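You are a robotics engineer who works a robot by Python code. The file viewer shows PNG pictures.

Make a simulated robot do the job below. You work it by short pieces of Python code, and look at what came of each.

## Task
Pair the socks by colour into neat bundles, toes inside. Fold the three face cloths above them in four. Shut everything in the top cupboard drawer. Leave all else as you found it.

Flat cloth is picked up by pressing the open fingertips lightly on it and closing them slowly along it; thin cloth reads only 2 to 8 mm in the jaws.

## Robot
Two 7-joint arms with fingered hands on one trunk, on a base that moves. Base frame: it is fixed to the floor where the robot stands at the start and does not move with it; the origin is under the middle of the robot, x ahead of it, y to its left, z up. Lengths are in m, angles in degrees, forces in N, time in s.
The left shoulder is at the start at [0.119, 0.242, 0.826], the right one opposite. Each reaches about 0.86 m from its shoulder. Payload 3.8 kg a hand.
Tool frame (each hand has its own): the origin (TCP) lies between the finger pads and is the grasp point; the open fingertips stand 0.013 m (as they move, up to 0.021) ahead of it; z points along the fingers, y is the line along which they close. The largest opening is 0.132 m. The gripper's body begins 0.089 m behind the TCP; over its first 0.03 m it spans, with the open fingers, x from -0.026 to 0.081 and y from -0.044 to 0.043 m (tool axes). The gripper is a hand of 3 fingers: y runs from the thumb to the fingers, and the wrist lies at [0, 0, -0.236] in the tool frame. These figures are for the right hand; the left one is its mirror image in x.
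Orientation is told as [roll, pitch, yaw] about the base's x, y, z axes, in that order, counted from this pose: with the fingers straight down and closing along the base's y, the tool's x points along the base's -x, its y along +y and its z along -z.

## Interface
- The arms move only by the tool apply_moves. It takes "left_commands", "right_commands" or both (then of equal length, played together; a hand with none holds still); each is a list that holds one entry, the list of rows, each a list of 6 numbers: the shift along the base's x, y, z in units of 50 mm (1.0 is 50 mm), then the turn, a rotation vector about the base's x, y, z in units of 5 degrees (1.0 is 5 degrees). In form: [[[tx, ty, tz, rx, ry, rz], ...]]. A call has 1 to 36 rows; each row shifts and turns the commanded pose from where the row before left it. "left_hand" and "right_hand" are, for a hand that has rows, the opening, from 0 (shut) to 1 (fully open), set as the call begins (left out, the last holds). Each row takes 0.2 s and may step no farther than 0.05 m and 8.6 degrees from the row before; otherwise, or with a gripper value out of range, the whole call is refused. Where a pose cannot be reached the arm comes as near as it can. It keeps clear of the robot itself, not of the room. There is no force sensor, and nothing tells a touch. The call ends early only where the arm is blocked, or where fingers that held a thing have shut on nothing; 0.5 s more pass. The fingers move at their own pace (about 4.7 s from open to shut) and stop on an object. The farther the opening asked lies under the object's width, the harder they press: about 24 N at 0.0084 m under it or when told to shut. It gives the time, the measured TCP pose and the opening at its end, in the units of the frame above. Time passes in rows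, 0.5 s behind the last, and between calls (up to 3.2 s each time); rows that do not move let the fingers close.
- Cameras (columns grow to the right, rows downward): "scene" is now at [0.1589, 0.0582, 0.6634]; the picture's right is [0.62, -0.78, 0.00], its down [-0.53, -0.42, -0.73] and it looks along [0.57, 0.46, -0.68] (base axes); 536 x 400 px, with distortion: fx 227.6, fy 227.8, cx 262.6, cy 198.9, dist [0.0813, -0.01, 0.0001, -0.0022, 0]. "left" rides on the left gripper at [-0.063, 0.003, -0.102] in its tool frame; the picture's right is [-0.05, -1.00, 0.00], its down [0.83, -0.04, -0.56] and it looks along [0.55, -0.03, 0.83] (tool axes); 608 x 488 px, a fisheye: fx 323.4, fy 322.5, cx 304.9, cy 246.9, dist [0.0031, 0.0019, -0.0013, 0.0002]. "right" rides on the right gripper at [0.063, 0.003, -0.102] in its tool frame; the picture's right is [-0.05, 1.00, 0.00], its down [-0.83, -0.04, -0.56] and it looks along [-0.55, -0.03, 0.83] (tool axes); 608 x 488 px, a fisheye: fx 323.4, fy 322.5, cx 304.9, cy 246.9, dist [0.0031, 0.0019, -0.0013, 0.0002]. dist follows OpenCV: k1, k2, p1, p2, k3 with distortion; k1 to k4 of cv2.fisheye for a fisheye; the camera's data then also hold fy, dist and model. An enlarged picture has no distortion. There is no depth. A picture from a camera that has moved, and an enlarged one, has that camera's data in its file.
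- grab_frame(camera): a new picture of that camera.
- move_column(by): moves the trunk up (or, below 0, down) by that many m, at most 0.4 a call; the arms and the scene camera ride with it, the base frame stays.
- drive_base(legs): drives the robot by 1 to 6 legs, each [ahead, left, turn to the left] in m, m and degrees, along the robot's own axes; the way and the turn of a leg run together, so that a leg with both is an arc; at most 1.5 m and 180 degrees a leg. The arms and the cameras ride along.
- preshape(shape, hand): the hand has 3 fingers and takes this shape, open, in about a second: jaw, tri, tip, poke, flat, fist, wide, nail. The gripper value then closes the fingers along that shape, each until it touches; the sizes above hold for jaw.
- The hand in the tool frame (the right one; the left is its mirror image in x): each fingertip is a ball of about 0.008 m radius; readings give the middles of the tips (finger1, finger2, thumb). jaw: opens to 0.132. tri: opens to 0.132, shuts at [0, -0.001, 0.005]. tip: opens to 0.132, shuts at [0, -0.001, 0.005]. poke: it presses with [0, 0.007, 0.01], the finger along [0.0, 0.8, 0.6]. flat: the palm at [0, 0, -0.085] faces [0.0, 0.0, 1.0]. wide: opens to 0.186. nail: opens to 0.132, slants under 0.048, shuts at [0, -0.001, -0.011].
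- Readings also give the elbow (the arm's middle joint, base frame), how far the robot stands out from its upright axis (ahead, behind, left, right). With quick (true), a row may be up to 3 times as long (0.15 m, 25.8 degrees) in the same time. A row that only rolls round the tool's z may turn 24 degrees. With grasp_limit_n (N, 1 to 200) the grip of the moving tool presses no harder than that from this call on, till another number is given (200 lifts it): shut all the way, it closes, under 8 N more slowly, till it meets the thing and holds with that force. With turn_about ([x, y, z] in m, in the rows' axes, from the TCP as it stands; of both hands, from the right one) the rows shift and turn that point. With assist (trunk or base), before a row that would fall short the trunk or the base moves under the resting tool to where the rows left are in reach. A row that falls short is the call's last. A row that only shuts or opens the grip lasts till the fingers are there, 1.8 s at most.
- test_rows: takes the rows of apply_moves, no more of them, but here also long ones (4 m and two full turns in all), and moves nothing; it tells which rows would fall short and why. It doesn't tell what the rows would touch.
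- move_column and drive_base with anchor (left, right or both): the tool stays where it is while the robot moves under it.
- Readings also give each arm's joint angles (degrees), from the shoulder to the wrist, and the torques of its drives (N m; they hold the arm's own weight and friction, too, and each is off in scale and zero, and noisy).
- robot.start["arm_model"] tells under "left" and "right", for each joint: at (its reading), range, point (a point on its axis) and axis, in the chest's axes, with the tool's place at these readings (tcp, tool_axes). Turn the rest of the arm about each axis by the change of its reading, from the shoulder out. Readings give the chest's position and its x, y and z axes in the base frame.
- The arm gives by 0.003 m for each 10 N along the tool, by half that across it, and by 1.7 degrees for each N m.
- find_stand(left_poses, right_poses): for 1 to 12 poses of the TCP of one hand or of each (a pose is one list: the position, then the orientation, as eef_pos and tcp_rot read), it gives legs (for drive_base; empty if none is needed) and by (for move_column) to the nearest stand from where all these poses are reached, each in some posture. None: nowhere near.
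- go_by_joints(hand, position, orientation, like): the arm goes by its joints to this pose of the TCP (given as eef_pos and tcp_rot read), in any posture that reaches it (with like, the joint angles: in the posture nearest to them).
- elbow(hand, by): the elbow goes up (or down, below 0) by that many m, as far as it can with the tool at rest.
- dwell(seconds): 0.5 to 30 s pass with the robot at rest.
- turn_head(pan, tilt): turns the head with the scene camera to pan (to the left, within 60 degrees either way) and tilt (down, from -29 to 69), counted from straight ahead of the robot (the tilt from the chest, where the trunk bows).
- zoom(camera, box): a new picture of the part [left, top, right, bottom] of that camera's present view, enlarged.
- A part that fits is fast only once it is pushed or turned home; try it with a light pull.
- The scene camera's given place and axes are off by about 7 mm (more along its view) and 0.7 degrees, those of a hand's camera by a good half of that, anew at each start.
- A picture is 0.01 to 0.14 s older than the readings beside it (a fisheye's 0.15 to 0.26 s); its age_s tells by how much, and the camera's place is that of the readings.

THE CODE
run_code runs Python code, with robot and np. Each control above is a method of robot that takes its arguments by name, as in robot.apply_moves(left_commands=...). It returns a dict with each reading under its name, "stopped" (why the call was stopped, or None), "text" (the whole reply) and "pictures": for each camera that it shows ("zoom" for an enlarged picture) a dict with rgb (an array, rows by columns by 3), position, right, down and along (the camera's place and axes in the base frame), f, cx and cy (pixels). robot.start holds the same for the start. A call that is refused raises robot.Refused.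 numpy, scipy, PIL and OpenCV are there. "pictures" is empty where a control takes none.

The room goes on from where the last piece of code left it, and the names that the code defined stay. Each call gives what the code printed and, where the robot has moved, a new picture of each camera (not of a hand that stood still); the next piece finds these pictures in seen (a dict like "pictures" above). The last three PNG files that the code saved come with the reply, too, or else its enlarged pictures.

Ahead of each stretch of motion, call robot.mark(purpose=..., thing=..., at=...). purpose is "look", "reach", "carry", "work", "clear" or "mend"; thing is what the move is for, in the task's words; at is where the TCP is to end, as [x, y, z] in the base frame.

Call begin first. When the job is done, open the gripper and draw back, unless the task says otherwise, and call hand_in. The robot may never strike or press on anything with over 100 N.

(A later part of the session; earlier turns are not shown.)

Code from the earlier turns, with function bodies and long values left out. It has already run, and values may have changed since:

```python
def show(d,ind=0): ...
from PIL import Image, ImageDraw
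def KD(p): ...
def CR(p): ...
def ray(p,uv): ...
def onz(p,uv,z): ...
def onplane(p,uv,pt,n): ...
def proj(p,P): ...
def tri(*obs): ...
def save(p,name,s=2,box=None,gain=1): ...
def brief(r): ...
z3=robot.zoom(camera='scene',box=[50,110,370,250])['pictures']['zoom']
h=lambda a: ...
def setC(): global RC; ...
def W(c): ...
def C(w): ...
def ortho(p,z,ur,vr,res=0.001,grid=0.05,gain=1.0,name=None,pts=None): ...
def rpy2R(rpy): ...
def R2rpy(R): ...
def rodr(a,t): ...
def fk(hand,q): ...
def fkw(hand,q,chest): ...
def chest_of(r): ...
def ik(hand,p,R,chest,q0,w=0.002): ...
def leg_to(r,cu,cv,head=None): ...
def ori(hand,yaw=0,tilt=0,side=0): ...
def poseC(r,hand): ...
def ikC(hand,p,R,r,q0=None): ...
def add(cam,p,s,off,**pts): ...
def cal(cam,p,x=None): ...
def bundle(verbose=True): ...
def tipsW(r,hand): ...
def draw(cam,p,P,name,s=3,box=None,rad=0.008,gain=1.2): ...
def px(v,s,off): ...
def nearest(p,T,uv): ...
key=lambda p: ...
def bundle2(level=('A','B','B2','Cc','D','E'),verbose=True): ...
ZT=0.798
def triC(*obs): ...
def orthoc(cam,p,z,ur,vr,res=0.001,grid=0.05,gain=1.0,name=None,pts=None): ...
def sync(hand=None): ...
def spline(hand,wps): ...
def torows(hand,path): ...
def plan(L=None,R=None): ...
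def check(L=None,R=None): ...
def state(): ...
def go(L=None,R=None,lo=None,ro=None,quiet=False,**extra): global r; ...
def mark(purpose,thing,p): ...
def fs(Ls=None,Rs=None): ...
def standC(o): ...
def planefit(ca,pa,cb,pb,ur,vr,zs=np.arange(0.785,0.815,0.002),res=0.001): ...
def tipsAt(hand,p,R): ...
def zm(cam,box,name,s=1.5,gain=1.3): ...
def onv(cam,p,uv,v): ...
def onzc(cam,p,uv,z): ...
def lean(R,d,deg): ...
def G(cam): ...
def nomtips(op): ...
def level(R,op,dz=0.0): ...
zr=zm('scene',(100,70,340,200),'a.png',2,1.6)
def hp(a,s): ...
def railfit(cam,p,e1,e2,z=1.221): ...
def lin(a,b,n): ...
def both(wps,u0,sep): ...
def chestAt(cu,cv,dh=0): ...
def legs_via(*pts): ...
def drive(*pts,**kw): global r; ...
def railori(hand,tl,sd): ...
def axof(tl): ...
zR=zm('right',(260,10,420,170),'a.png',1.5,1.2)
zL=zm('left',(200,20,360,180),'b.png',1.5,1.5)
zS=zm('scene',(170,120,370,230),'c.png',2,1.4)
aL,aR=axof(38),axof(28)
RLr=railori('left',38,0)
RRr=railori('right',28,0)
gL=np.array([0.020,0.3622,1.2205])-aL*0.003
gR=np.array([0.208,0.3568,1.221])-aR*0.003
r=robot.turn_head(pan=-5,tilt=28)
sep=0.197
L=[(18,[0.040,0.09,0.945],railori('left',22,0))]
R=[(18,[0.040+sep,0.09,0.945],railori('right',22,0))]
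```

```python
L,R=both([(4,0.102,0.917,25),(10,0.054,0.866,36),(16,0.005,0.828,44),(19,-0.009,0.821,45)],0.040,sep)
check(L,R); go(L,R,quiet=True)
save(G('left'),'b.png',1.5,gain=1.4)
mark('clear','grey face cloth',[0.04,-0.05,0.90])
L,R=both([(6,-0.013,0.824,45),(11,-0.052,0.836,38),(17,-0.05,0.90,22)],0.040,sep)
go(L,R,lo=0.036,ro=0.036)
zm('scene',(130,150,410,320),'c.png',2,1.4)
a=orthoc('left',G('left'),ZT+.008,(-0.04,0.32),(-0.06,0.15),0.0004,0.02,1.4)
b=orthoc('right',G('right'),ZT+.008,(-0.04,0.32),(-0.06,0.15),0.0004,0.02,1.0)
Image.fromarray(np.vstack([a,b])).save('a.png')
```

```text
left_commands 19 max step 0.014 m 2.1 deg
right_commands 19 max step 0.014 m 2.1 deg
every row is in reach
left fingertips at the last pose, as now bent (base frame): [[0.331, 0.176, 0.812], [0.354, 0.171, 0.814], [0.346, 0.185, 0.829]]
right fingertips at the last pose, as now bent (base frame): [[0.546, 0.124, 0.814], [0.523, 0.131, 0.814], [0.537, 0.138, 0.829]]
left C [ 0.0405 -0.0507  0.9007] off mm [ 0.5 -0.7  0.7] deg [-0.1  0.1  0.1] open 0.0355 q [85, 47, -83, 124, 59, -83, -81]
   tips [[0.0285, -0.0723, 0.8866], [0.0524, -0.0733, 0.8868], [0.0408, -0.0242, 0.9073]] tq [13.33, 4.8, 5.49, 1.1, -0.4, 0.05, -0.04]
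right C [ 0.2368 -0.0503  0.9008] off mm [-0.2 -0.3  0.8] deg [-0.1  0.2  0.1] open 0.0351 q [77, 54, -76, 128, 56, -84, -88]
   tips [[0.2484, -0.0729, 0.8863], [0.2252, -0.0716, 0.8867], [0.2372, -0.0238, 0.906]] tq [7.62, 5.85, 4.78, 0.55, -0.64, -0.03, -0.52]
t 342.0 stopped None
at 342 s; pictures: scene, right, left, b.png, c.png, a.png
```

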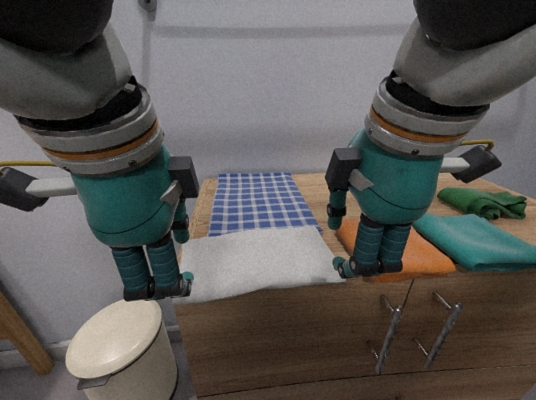

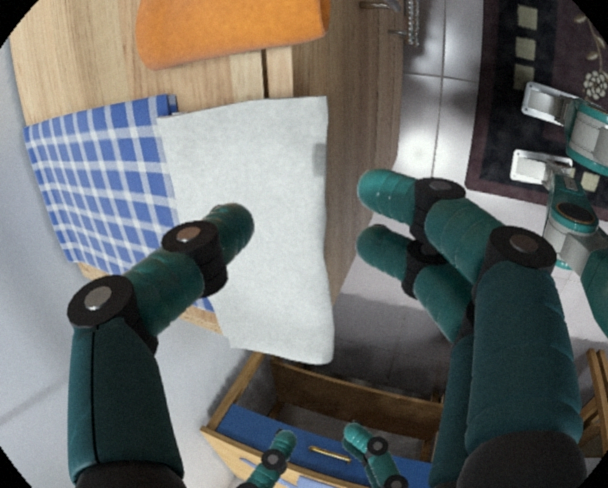

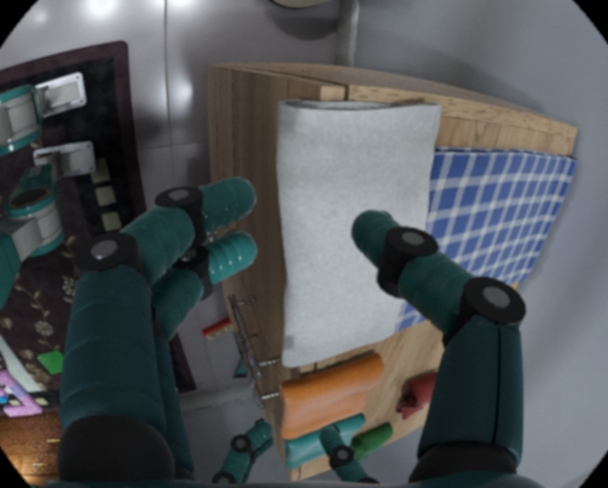

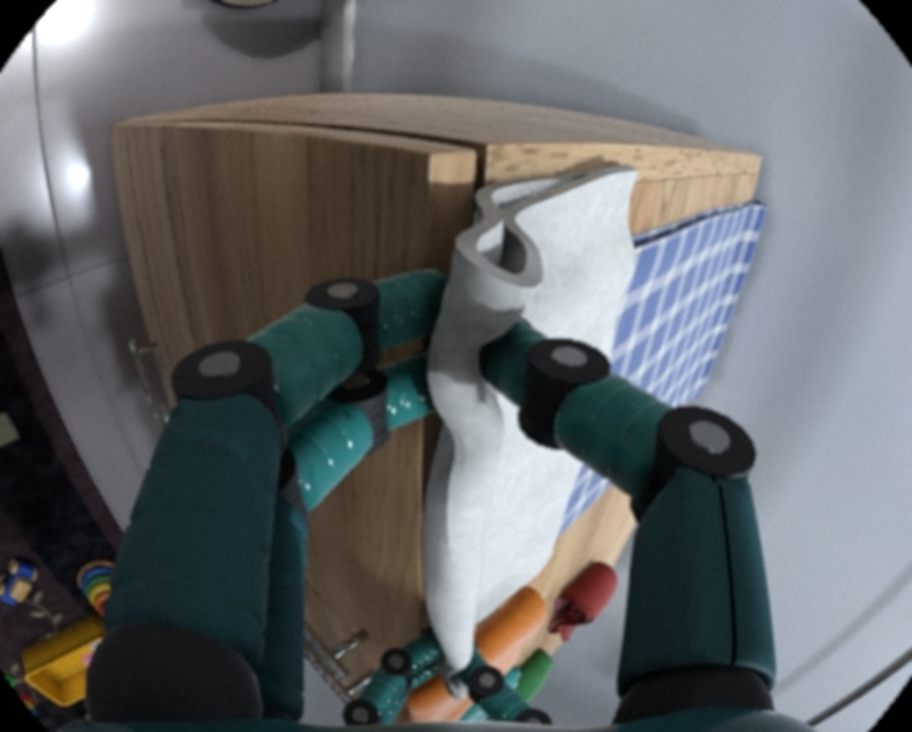

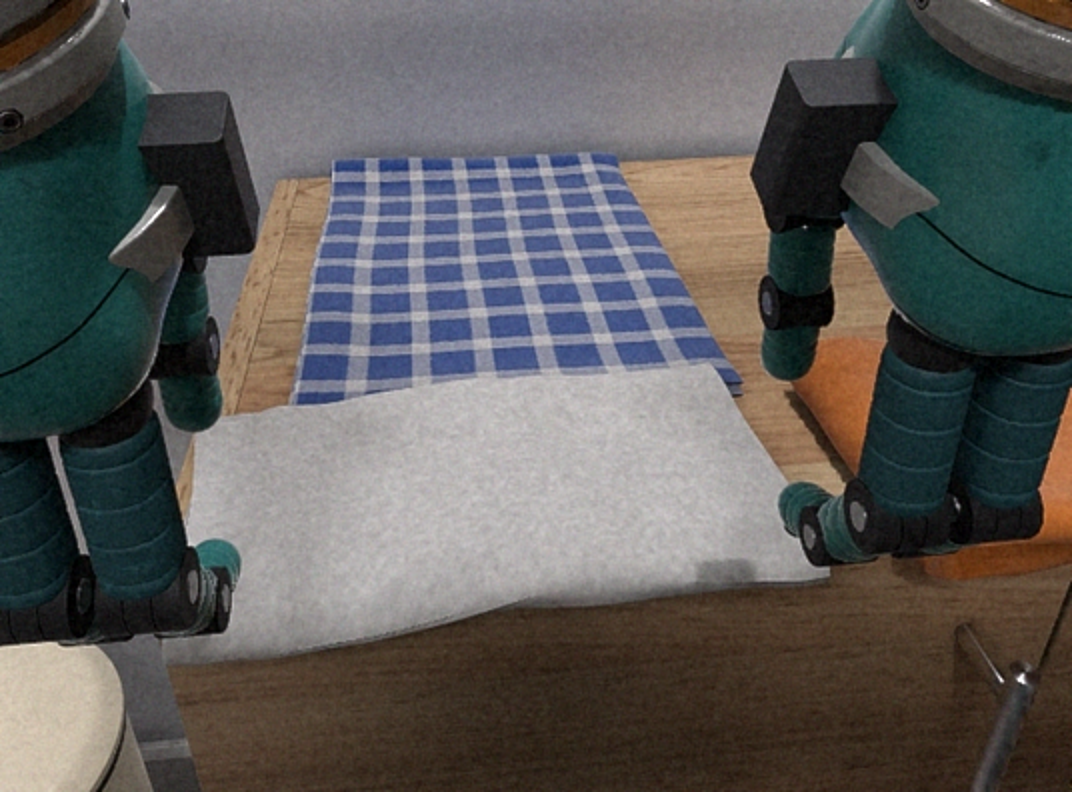

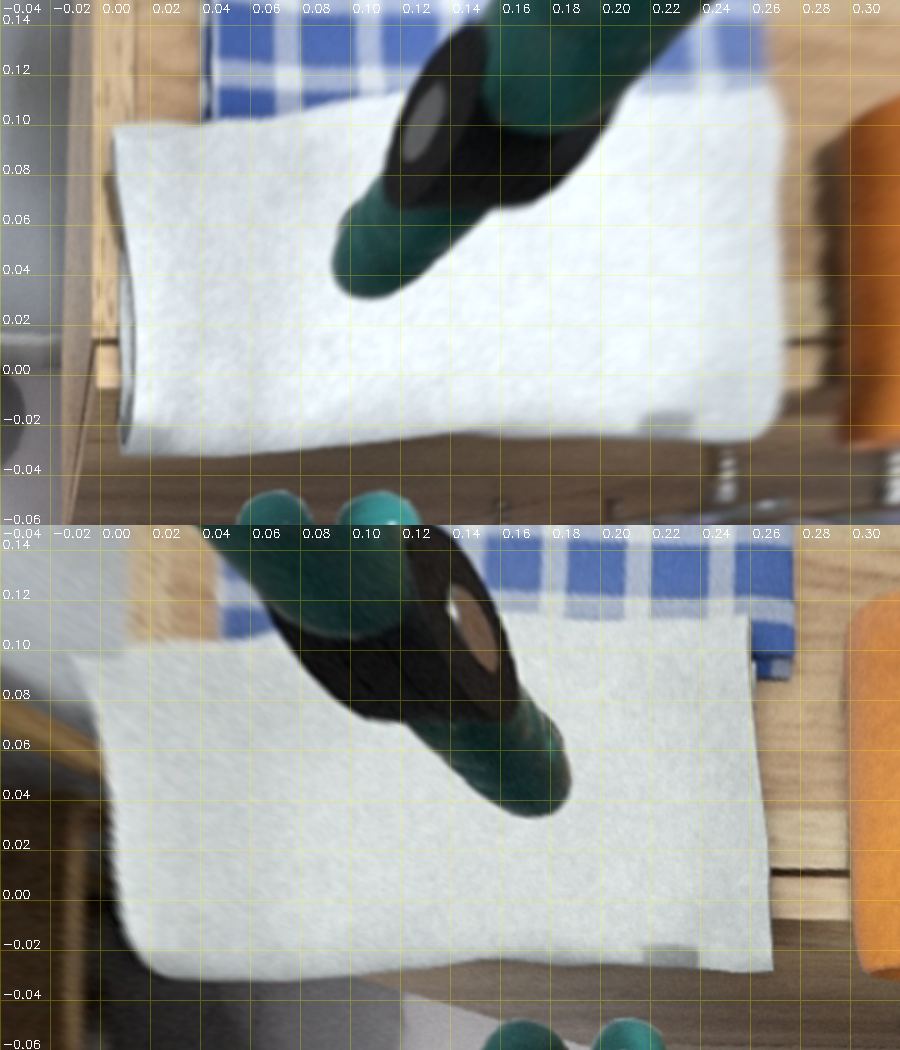

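```python
state()
ps=G('scene'); pl=G('left'); pr=G('right')
save(ps['rgb'],'s.png') if False else None
```

```text
left C [ 0.0405 -0.0507  0.9007] off mm [ 0.5 -0.7  0.7] deg [-0.1  0.1  0.1] open 0.0355 q [85, 47, -83, 124, 59, -83, -81]
   tips [[0.0285, -0.0723, 0.8866], [0.0524, -0.0733, 0.8868], [0.0408, -0.0242, 0.9073]] tq [13.33, 4.8, 5.49, 1.1, -0.4, 0.05, -0.04]
right C [ 0.2368 -0.0503  0.9008] off mm [-0.2 -0.3  0.8] deg [-0.1  0.2  0.1] open 0.0351 q [77, 54, -76, 128, 56, -84, -88]
   tips [[0.2484, -0.0729, 0.8863], [0.2252, -0.0716, 0.8867], [0.2372, -0.0238, 0.906]] tq [7.62, 5.85, 4.78, 0.55, -0.64, -0.03, -0.52]
t 342.0 stopped None
(p, name, s=2, box=None, gain=1)
at 342 s; pictures: none, as the robot has not moved
```

```python
save(ps,'s.png',2,gain=1.2)
orthoc('left',pl,ZT+0.004,(-0.06,0.30),(-0.08,0.20),0.0005,0.02,1.2,'ol.png')
orthoc('right',pr,ZT+0.004,(0.06,0.46),(-0.08,0.20),0.0005,0.02,1.2,'or.png')
```

```text
at 342 s; pictures: s.png, ol.png, or.png
```

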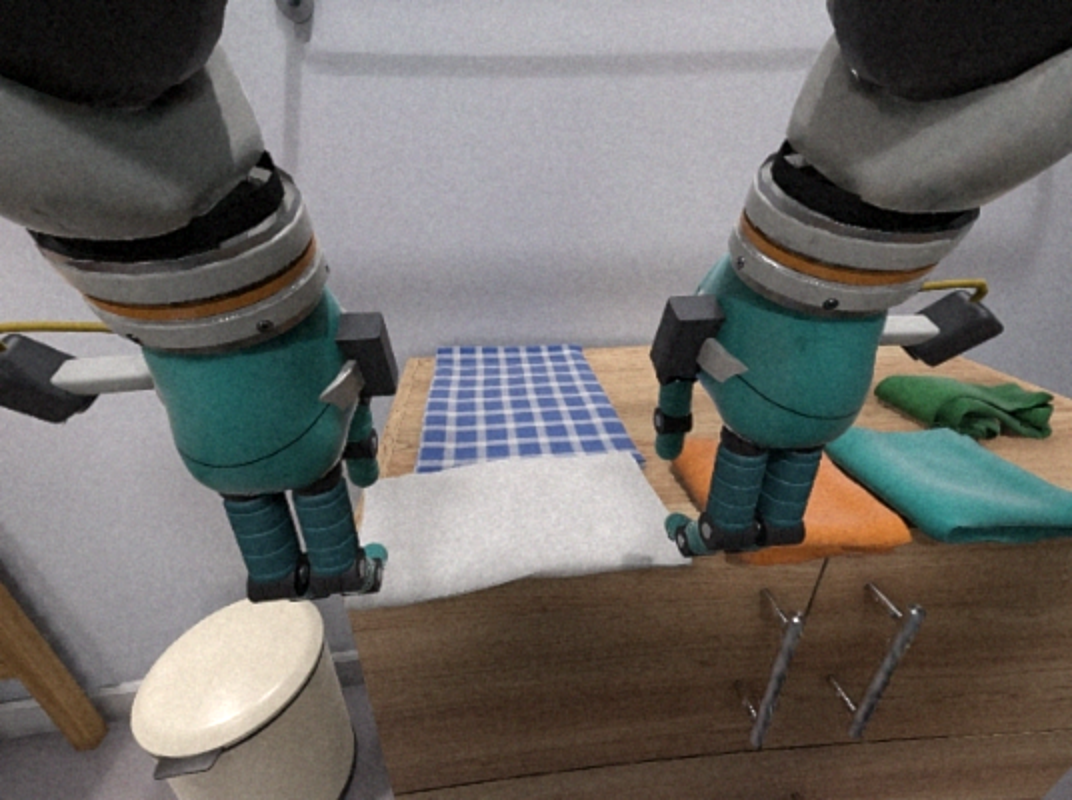

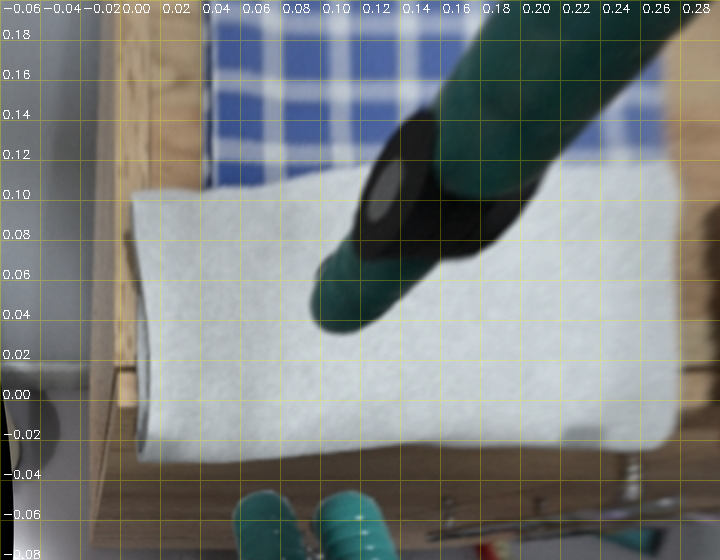

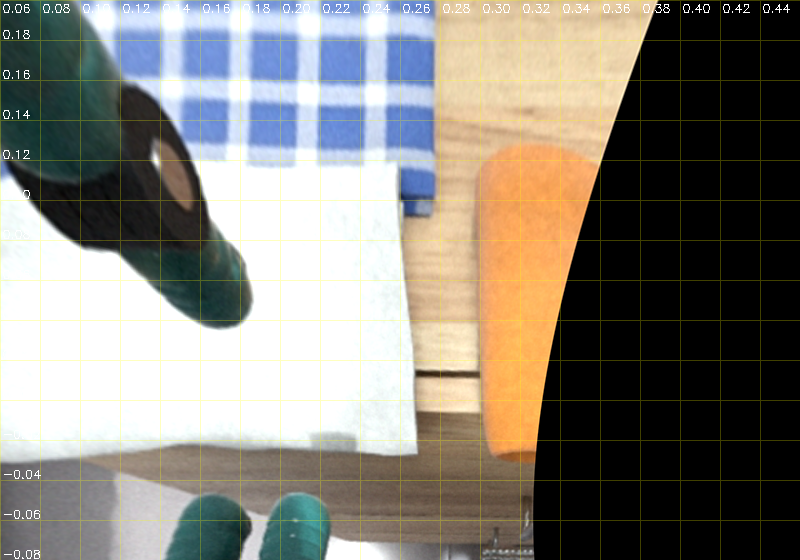

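```python
mark('reach','grey face cloth',(0.036,0.04,0.85))
L=[(8,(-0.07,-0.045,0.915),ori('left',-85,18,6)),(14,(-0.14,-0.03,0.92),ori('left',-80,15,10))]
R=[(9,(0.15,-0.005,0.895),ori('right',45,12,-2)),(18,(0.036,0.04,0.85),ori('right',3,2,-2))]
check(L,R)
```

```text
left_commands 18 max step 0.018 m 1.7 deg
right_commands 18 max step 0.019 m 6.8 deg
every row is in reach
left fingertips at the last pose, as now bent (base frame): [[0.152, 0.175, 0.907], [0.175, 0.173, 0.913], [0.165, 0.226, 0.923]]
right fingertips at the last pose, as now bent (base frame): [[0.323, 0.218, 0.846], [0.328, 0.242, 0.847], [0.377, 0.22, 0.845]]
at 342 s; pictures: scene
```

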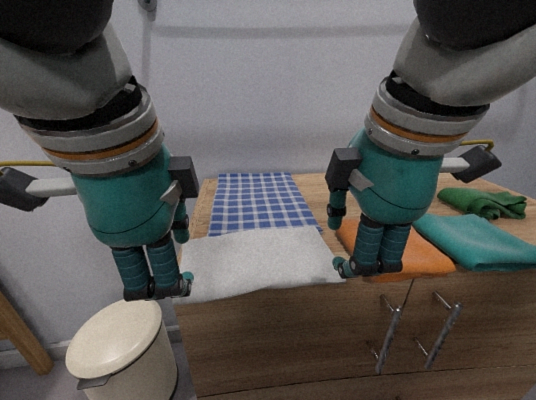

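```python
go(L,R,ro=0.026)
pr=G('right'); ps=G('scene')
pC,Rm=poseC(r,'right'); T=tipsAt('right',pC,Rm)
orthoc('right',pr,ZT+0.003,(-0.06,0.20),(-0.06,0.16),0.0004,0.02,1.0,'or.png',pts=T[:,:2])
```

```text
left C [-0.1391 -0.0302  0.9205] off mm [ 0.9 -0.2  0.5] deg [ 0.1 -0.1  0.2] open 0.0355 q [76, 84, -78, 123, 80, -58, -110]
   tips [[-0.1449, -0.0548, 0.9075], [-0.1217, -0.0523, 0.913], [-0.1434, -0.0034, 0.9231]] tq [10.18, 6.78, 5.54, 0.48, -0.09, 0.27, 0.01]
right C [0.0361 0.0397 0.8512] off mm [ 0.1 -0.3  1.2] deg [-0.1  0.   0. ] open 0.025 q [81, 8, -63, 59, 67, -88, -31]
   tips [[0.0155, 0.0268, 0.8455], [0.0146, 0.0508, 0.8457], [0.0585, 0.0408, 0.8468]] tq [9.94, 5.28, 3.61, 2.19, -0.01, 0.09, -0.47]
t 346.0 stopped None
at 346 s; pictures: scene, right, left, or.png
```

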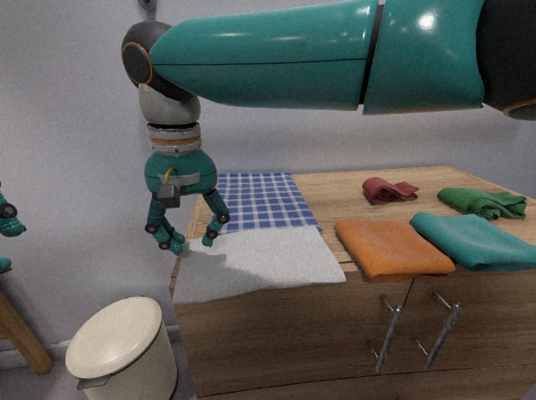

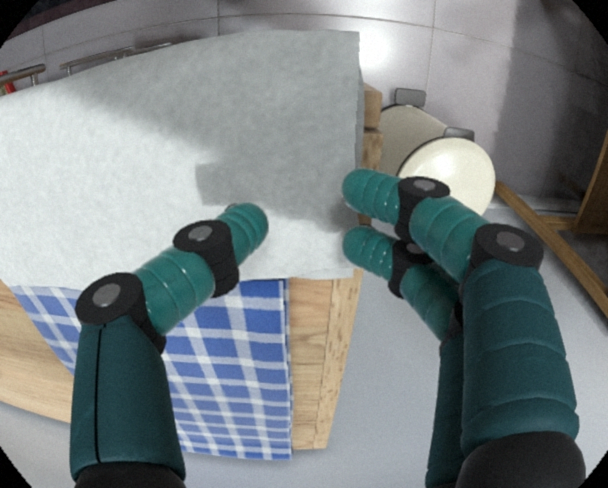

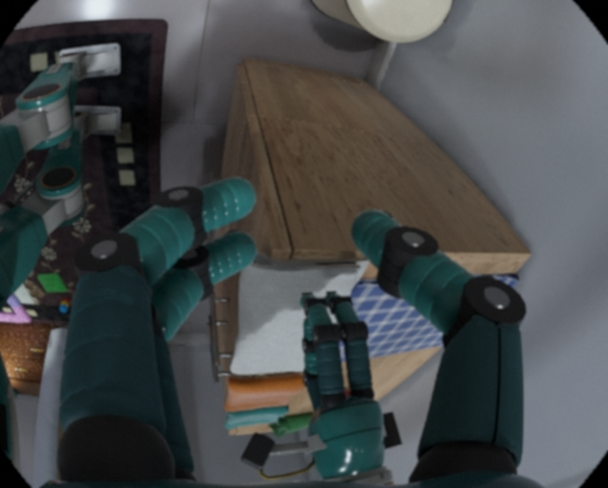

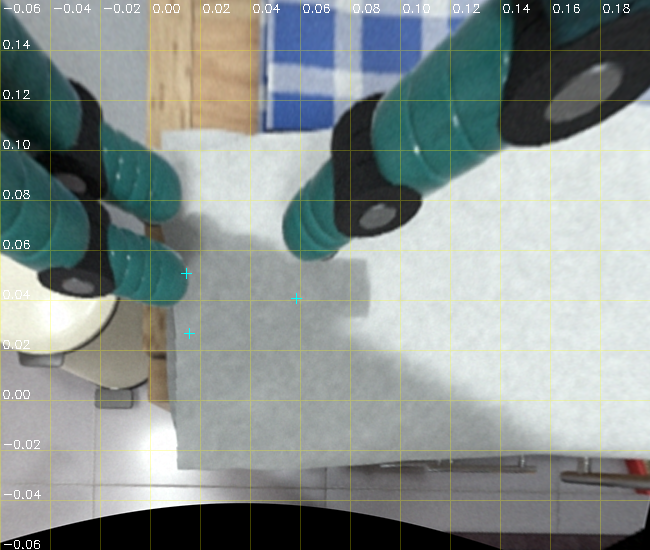

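```python
mark('reach','grey face cloth',(0.046,0.04,0.815))
go(None,[(6,(0.034,0.04,0.8145),ori('right',3,0,1))])
go(None,[(6,(0.046,0.04,0.8145),ori('right',3,0,1)),(7,None,None)],ro=0,grasp_limit_n=200)
mark('work','grey face cloth',(0.229,0.04,0.845))
go(None,[(7,(0.066,0.04,0.862),ori('right',2,0,-4))])
pl=G('left'); ps=G('scene')
z1=zm('scene',(130,190,290,320),'z1.png',1.5,1.3)
z2=zm('left',(200,220,420,400),'z2.png',1.5,1.6)
```

```text
left C [-0.1391 -0.0307  0.92  ] off mm [ 0.9 -0.7  0. ] deg [ 0.1 -0.   0.3] open 0.0355 q [76, 84, -78, 123, 80, -58, -110]
   tips [[-0.1448, -0.0554, 0.907], [-0.1217, -0.0528, 0.9125], [-0.1434, -0.0039, 0.9226]] tq [10.36, 6.07, 5.62, 0.51, -0.05, 0.23, 0.0]
right C [0.0333 0.0404 0.8188] off mm [-0.7  0.4  4.3] deg [-0.2  0.4  0.1] open 0.0261 q [81, 3, -64, 47, 67, -86, -36]
   tips [[0.0135, 0.0276, 0.8138], [0.0128, 0.0511, 0.8133], [0.0558, 0.0413, 0.8154]] tq [8.25, 4.13, 2.02, 1.04, 0.01, 0.06, -0.52]
t 347.6 stopped None
left C [-0.1392 -0.0305  0.9208] off mm [ 0.8 -0.5  0.8] deg [ 0.1 -0.1  0.2] open 0.0355 q [76, 84, -78, 123, 80, -58, -110]
   tips [[-0.145, -0.0552, 0.9078], [-0.1218, -0.0527, 0.9133], [-0.1435, -0.0038, 0.9234]] tq [10.36, 5.96, 5.33, 0.33, -0.08, 0.25, 0.0]
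right C [0.0438 0.0403 0.8186] off mm [-2.2  0.3  4.1] deg [0.  0.4 0.2] open 0.0008 q [80, 5, -64, 51, 66, -87, -35]
   tips [[0.0403, 0.0275, 0.815], [0.0365, 0.0515, 0.8144], [0.0528, 0.0404, 0.8159]] tq [7.51, 5.75, 1.91, -0.05, -0.47, -0.45, -0.49]
t 350.8 stopped None
left C [-0.1392 -0.0302  0.9207] off mm [ 0.8 -0.2  0.7] deg [ 0.1 -0.1  0.2] open 0.0355 q [76, 84, -78, 123, 80, -58, -110]
   tips [[-0.145, -0.0549, 0.9077], [-0.1218, -0.0523, 0.9132], [-0.1435, -0.0034, 0.9233]] tq [10.66, 5.87, 5.47, 0.4, -0.08, 0.22, -0.02]
right C [0.0665 0.0402 0.8629] off mm [0.5 0.2 0.9] deg [-0.  -0.2  0. ] open 0.0008 q [80, 15, -62, 65, 71, -89, -30]
   tips [[0.0625, 0.0274, 0.8596], [0.0605, 0.0522, 0.8585], [0.0753, 0.0403, 0.8602]] tq [10.89, 5.54, 4.31, 1.71, 0.11, -0.07, -0.61]
t 352.7 stopped None
at 353 s; pictures: scene, right, z1.png, z2.png
```

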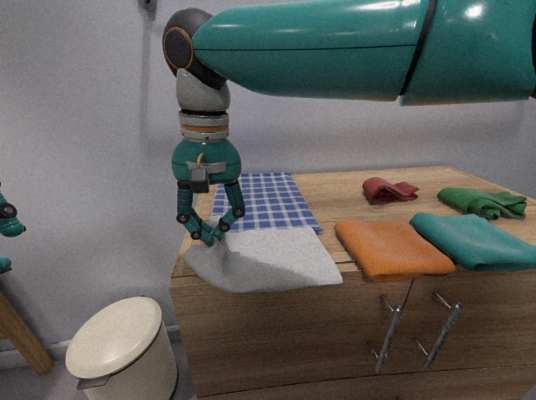

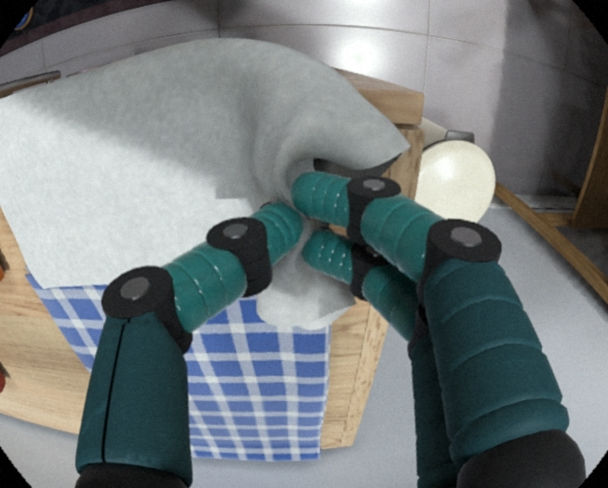

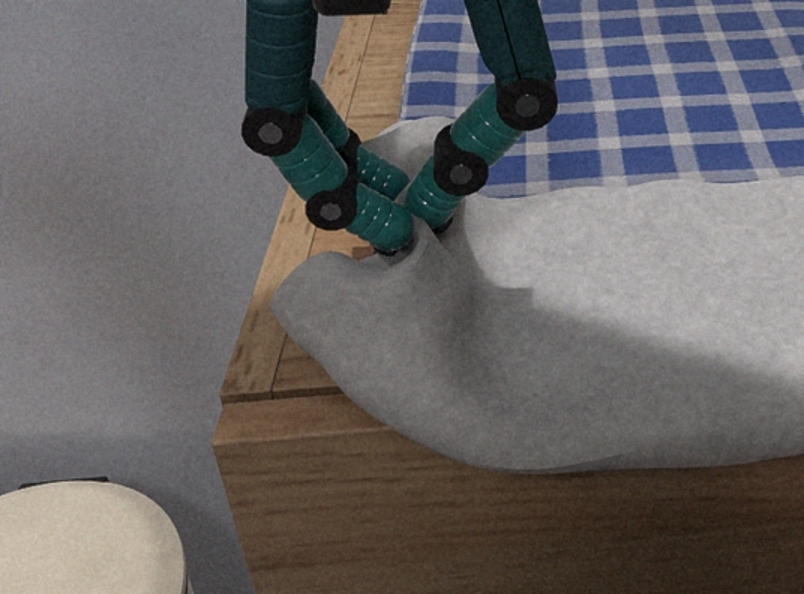

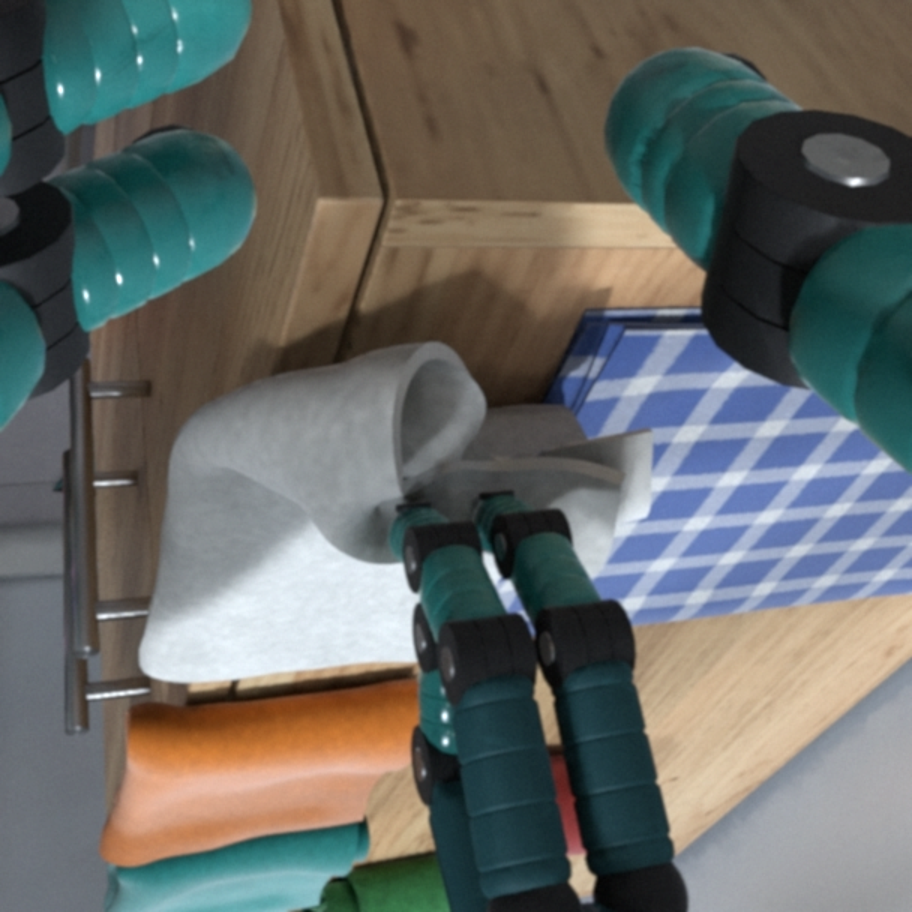

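```python
go(None,[(7,(0.118,0.042,0.895),ori('right',1,0,-17)),(14,(0.180,0.043,0.888),ori('right',0,0,-32)),(19,(0.215,0.043,0.862),ori('right',0,0,-41))])
pr=G('right'); ps=G('scene'); pl=G('left')
z1=zm('scene',(190,170,390,320),'z1.png',1.5,1.3)
z2=zm('left',(200,260,400,440),'z2.png',1.5,1.6)
pC,Rm=poseC(r,'right'); T=tipsAt('right',pC,Rm)
orthoc('right',pr,ZT+0.008,(0.06,0.36),(-0.08,0.16),0.0004,0.02,0.9,'or.png',pts=T[:,:2])
```

```text
left C [-0.1391 -0.0302  0.9205] off mm [ 0.9 -0.2  0.5] deg [ 0.1 -0.1  0.2] open 0.0355 q [76, 84, -78, 123, 80, -58, -110]
   tips [[-0.1449, -0.0548, 0.9075], [-0.1217, -0.0523, 0.913], [-0.1434, -0.0034, 0.9231]] tq [10.68, 6.05, 5.57, 0.49, -0.1, 0.19, 0.0]
right C [0.2154 0.0428 0.8622] off mm [ 0.4 -0.2  0.2] deg [ 0.1 -0.1 -0.2] open 0.0008 q [50, 42, -37, 83, 91, -73, -57]
   tips [[0.2098, 0.0302, 0.8622], [0.208, 0.0552, 0.8615], [0.2209, 0.0426, 0.8547]] tq [8.56, 7.06, 4.01, 2.06, 0.49, 0.28, -0.57]
t 356.9 stopped None
at 357 s; pictures: scene, right, z1.png, z2.png, or.png
```

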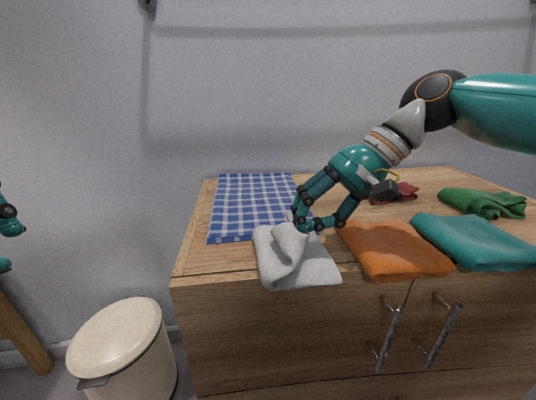

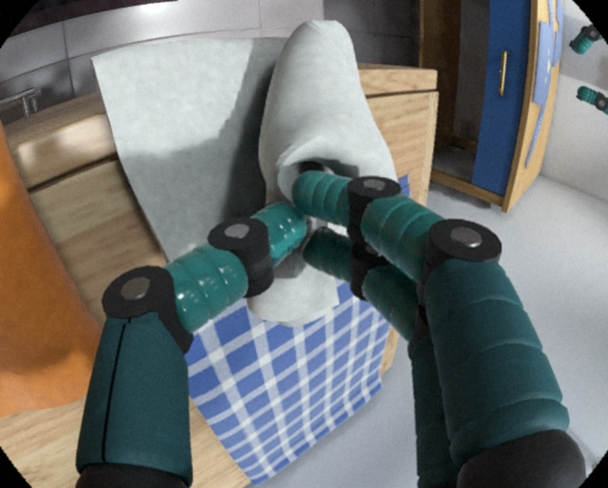

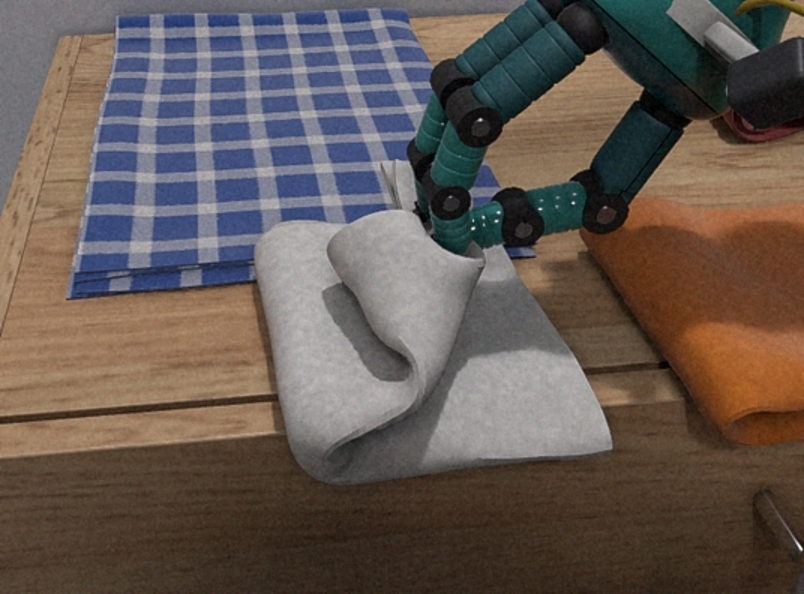

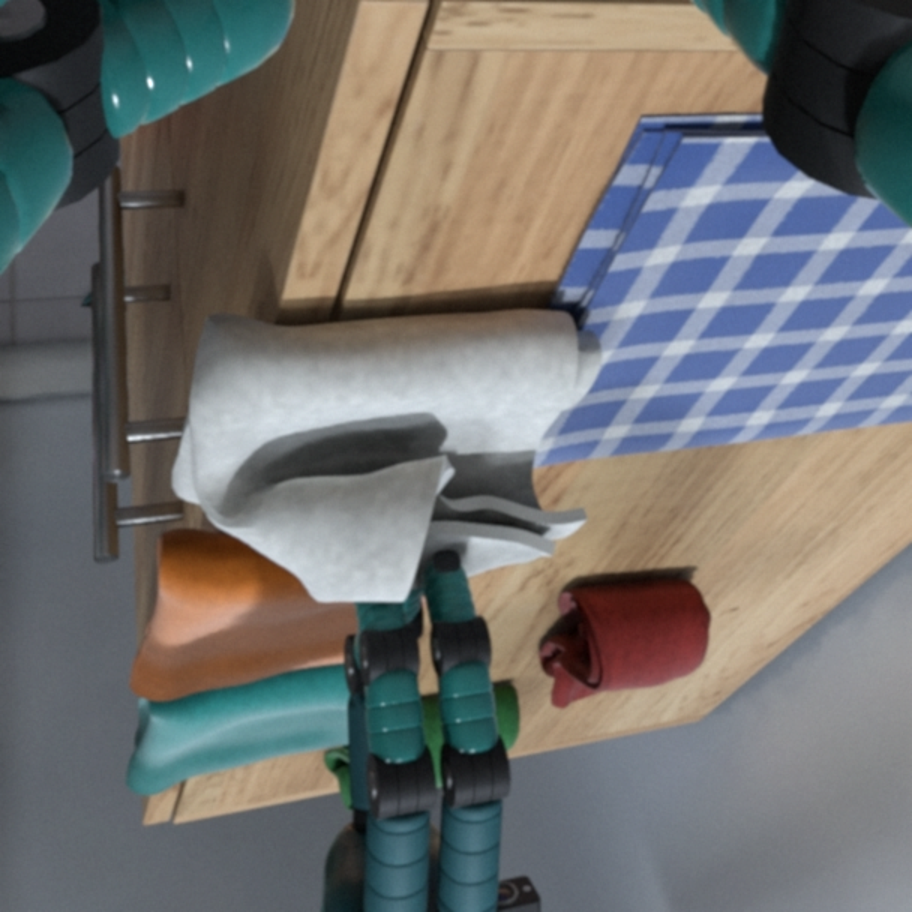

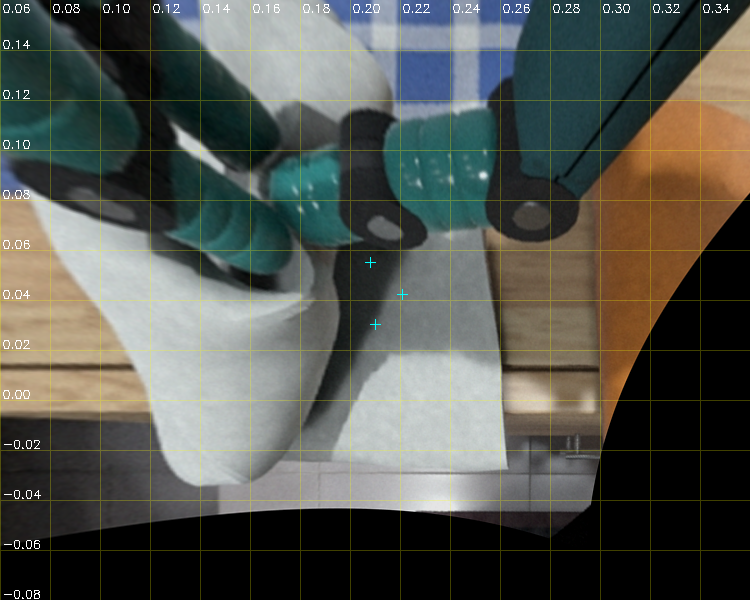

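```python
go(None,[(4,(0.229,0.043,0.845),ori('right',0,0,-44))])
go(None,[(4,(0.233,0.042,0.845),ori('right',0,0,-26)),(8,(0.243,0.040,0.838),ori('right',0,0,0))],ro=0.038)
pr=G('right'); ps=G('scene'); pl=G('left')
z1=zm('scene',(190,170,390,320),'z1.png',1.5,1.3)
z2=zm('left',(200,260,400,440),'z2.png',1.5,1.6)
```

```text
left C [-0.1391 -0.0301  0.9205] off mm [ 0.9 -0.1  0.5] deg [ 0.1 -0.1  0.3] open 0.0355 q [76, 84, -78, 123, 81, -58, -110]
   tips [[-0.1448, -0.0547, 0.9075], [-0.1217, -0.0522, 0.913], [-0.1435, -0.0033, 0.9231]] tq [10.34, 5.71, 5.48, 0.52, -0.1, 0.25, -0.02]
right C [0.2294 0.0435 0.8455] off mm [0.4 0.5 0.5] deg [-0.  -0.1 -0.1] open 0.0008 q [48, 42, -36, 80, 95, -71, -64]
   tips [[0.2238, 0.0309, 0.8458], [0.2219, 0.0559, 0.8452], [0.2327, 0.0432, 0.8373]] tq [8.54, 8.12, 4.07, 2.62, 0.55, 0.28, -0.44]
t 358.2 stopped None
left C [-0.1391 -0.0302  0.9204] off mm [ 0.9 -0.2  0.4] deg [ 0.1 -0.1  0.2] open 0.0355 q [76, 84, -78, 123, 81, -58, -110]
   tips [[-0.1449, -0.0548, 0.9074], [-0.1217, -0.0523, 0.9129], [-0.1434, -0.0034, 0.923]] tq [10.51, 6.64, 5.42, 0.48, -0.07, 0.31, -0.01]
right C [0.2428 0.0394 0.8392] off mm [-0.2 -0.6  1.2] deg [-0.   0.2  0.1] open 0.0386 q [68, 37, -58, 84, 69, -92, -35]
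   tips [[0.2155, 0.0275, 0.8345], [0.2151, 0.0513, 0.8344], [0.2708, 0.0395, 0.8345]] tq [10.01, 6.71, 4.22, 1.05, -0.06, -0.12, -0.54]
t 360.1 stopped None
at 360 s; pictures: scene, right, z1.png, z2.png
```

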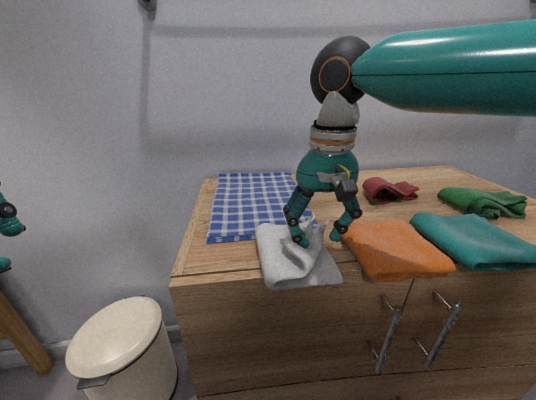

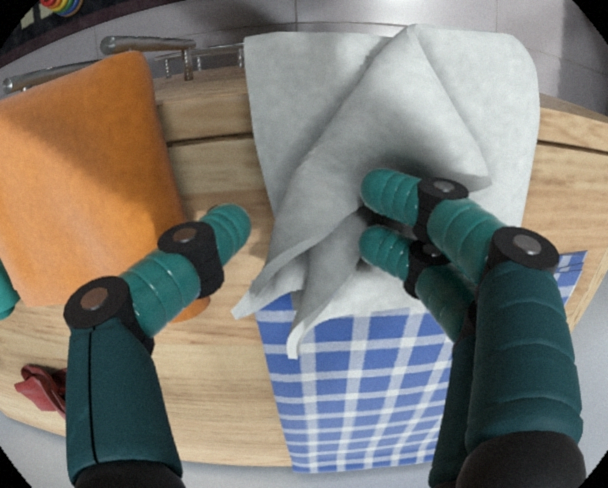

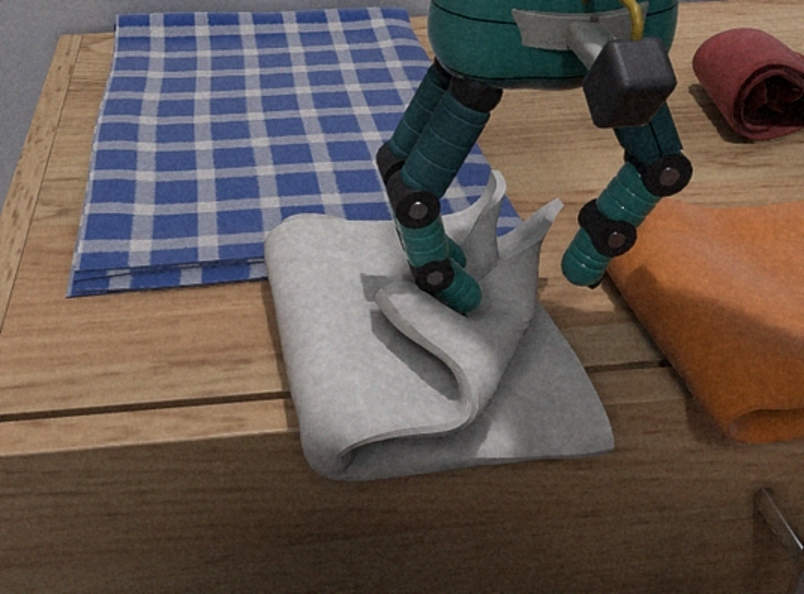

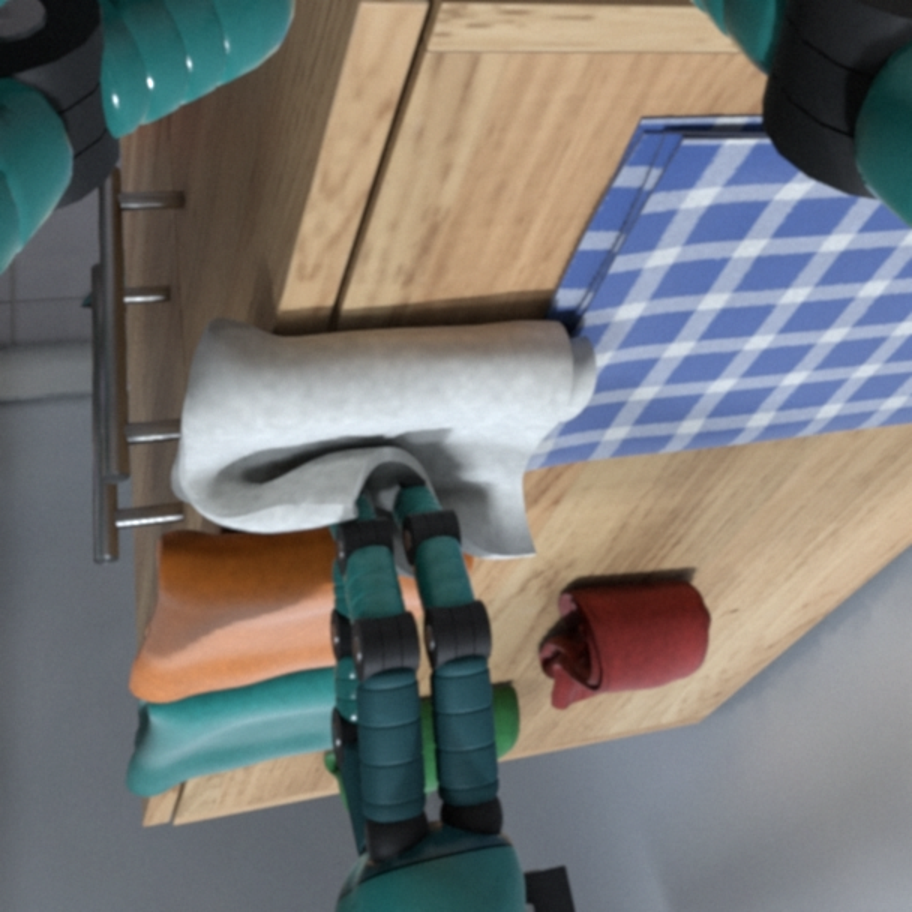

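```python
go(None,[(7,(0.290,0.030,0.840),ori('right',0,0,15)),(13,(0.280,0.025,0.885),ori('right',-5,0,12))])
pr=G('right'); ps=G('scene'); pl=G('left')
z1=zm('scene',(190,170,390,320),'z1.png',1.5,1.3)
z2=zm('left',(200,260,400,440),'z2.png',1.5,1.6)
orthoc('right',pr,ZT+0.015,(0.06,0.36),(-0.08,0.16),0.0004,0.02,0.9,'or.png')
```

```text
left C [-0.1389 -0.0304  0.9195] off mm [ 1.1 -0.4 -0.5] deg [-0.  -0.2  0.2] open 0.0355 q [76, 84, -78, 123, 81, -58, -110]
   tips [[-0.1446, -0.055, 0.9065], [-0.1214, -0.0524, 0.9121], [-0.1432, -0.0036, 0.9221]] tq [10.97, 6.85, 5.77, 0.94, -0.09, 0.14, 0.06]
right C [0.2803 0.0251 0.8844] off mm [ 0.3  0.1 -0.6] deg [-0.1  0.1 -0.1] open 0.0386 q [75, 41, -64, 90, 71, -101, -24]
   tips [[0.2535, 0.0157, 0.8739], [0.2554, 0.0395, 0.8741], [0.3085, 0.0227, 0.8857]] tq [10.79, 7.43, 5.27, 0.9, -0.06, -0.32, -0.49]
t 363.2 stopped None
at 363 s; pictures: scene, right, z1.png, z2.png, or.png
```

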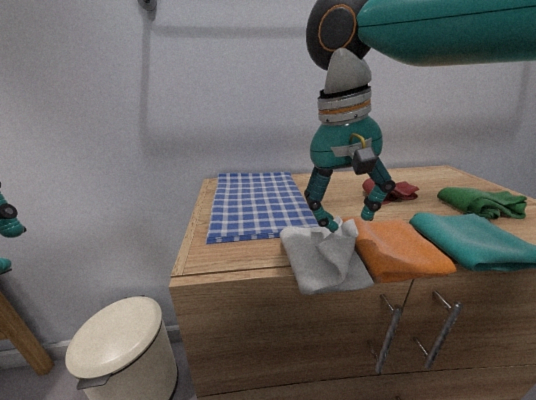

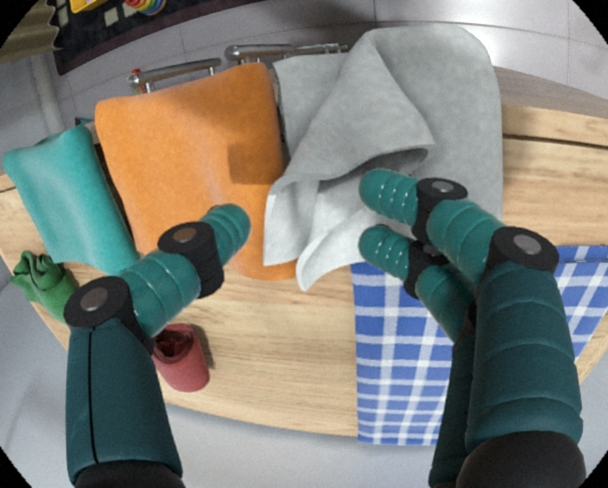

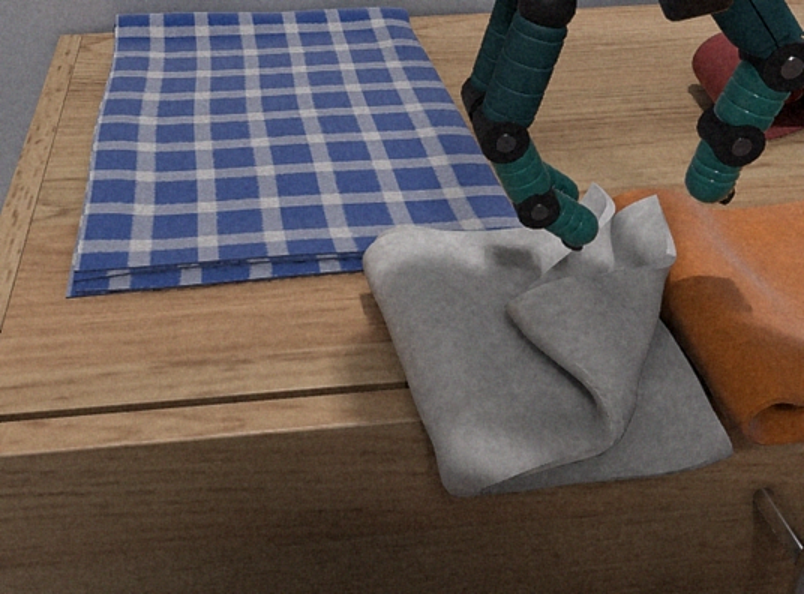

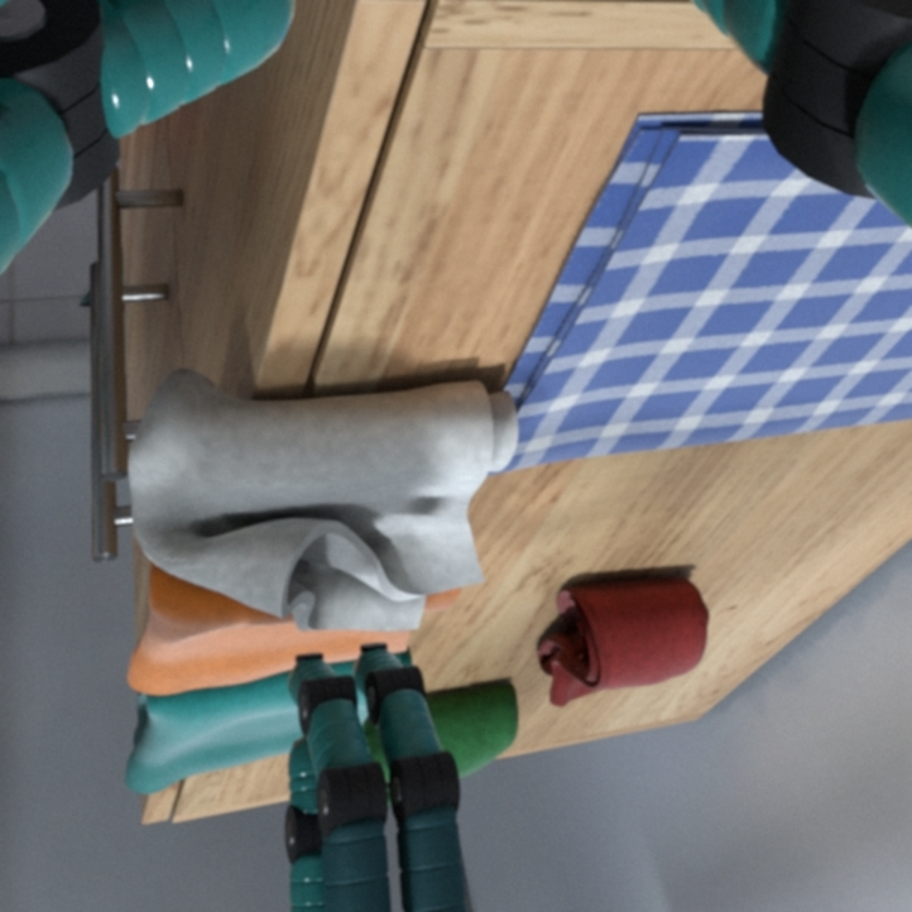

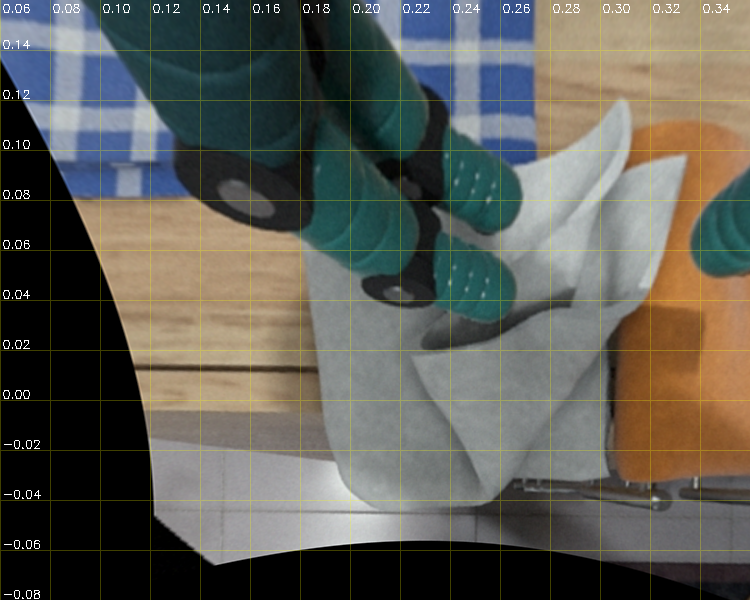

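```python
z3=zm('right',(240,10,520,300),'z3.png',1.5,1.0)
print(z3['rgb'].shape, z1['rgb'].shape, z2['rgb'].shape)
print(triC(('scene',z1,hp((508,307),1.5)),('right',pr,(434,146))))
print(triC(('scene',z1,hp((508,307),1.5)),('left',z2,hp((335,520),1.5))))
print('front right corner lower',triC(('scene',z1,hp((733,456),1.5)),('right',pr,(273,63))))
print('rear corner a',triC(('scene',z1,hp((597,184),1.5)),('right',pr,(303,290))))
print('rear corner b',triC(('scene',z1,hp((657,197),1.5)),('right',pr,(265,266))))
z4=zm('scene',(270,205,385,300),'z4.png',1.5,1.5)
z5=zm('left',(220,320,330,400),'z5.png',1.5,1.6)
```

```text
(608, 608, 3) (396, 536, 3) (608, 608, 3)
(array([0.2279, 0.0122, 0.8387]), [0.0014, 0.0014])
(array([0.2332, 0.0297, 0.829 ]), [0.0032, 0.0032])
front right corner lower (array([ 0.308 , -0.0296,  0.793 ]), [0.0013, 0.0013])
rear corner a (array([0.3008, 0.1012, 0.8347]), [0.0013, 0.0013])
rear corner b (array([0.3181, 0.0762, 0.8423]), [0.001, 0.001])
at 363 s; pictures: z3.png, z4.png, z5.png
```

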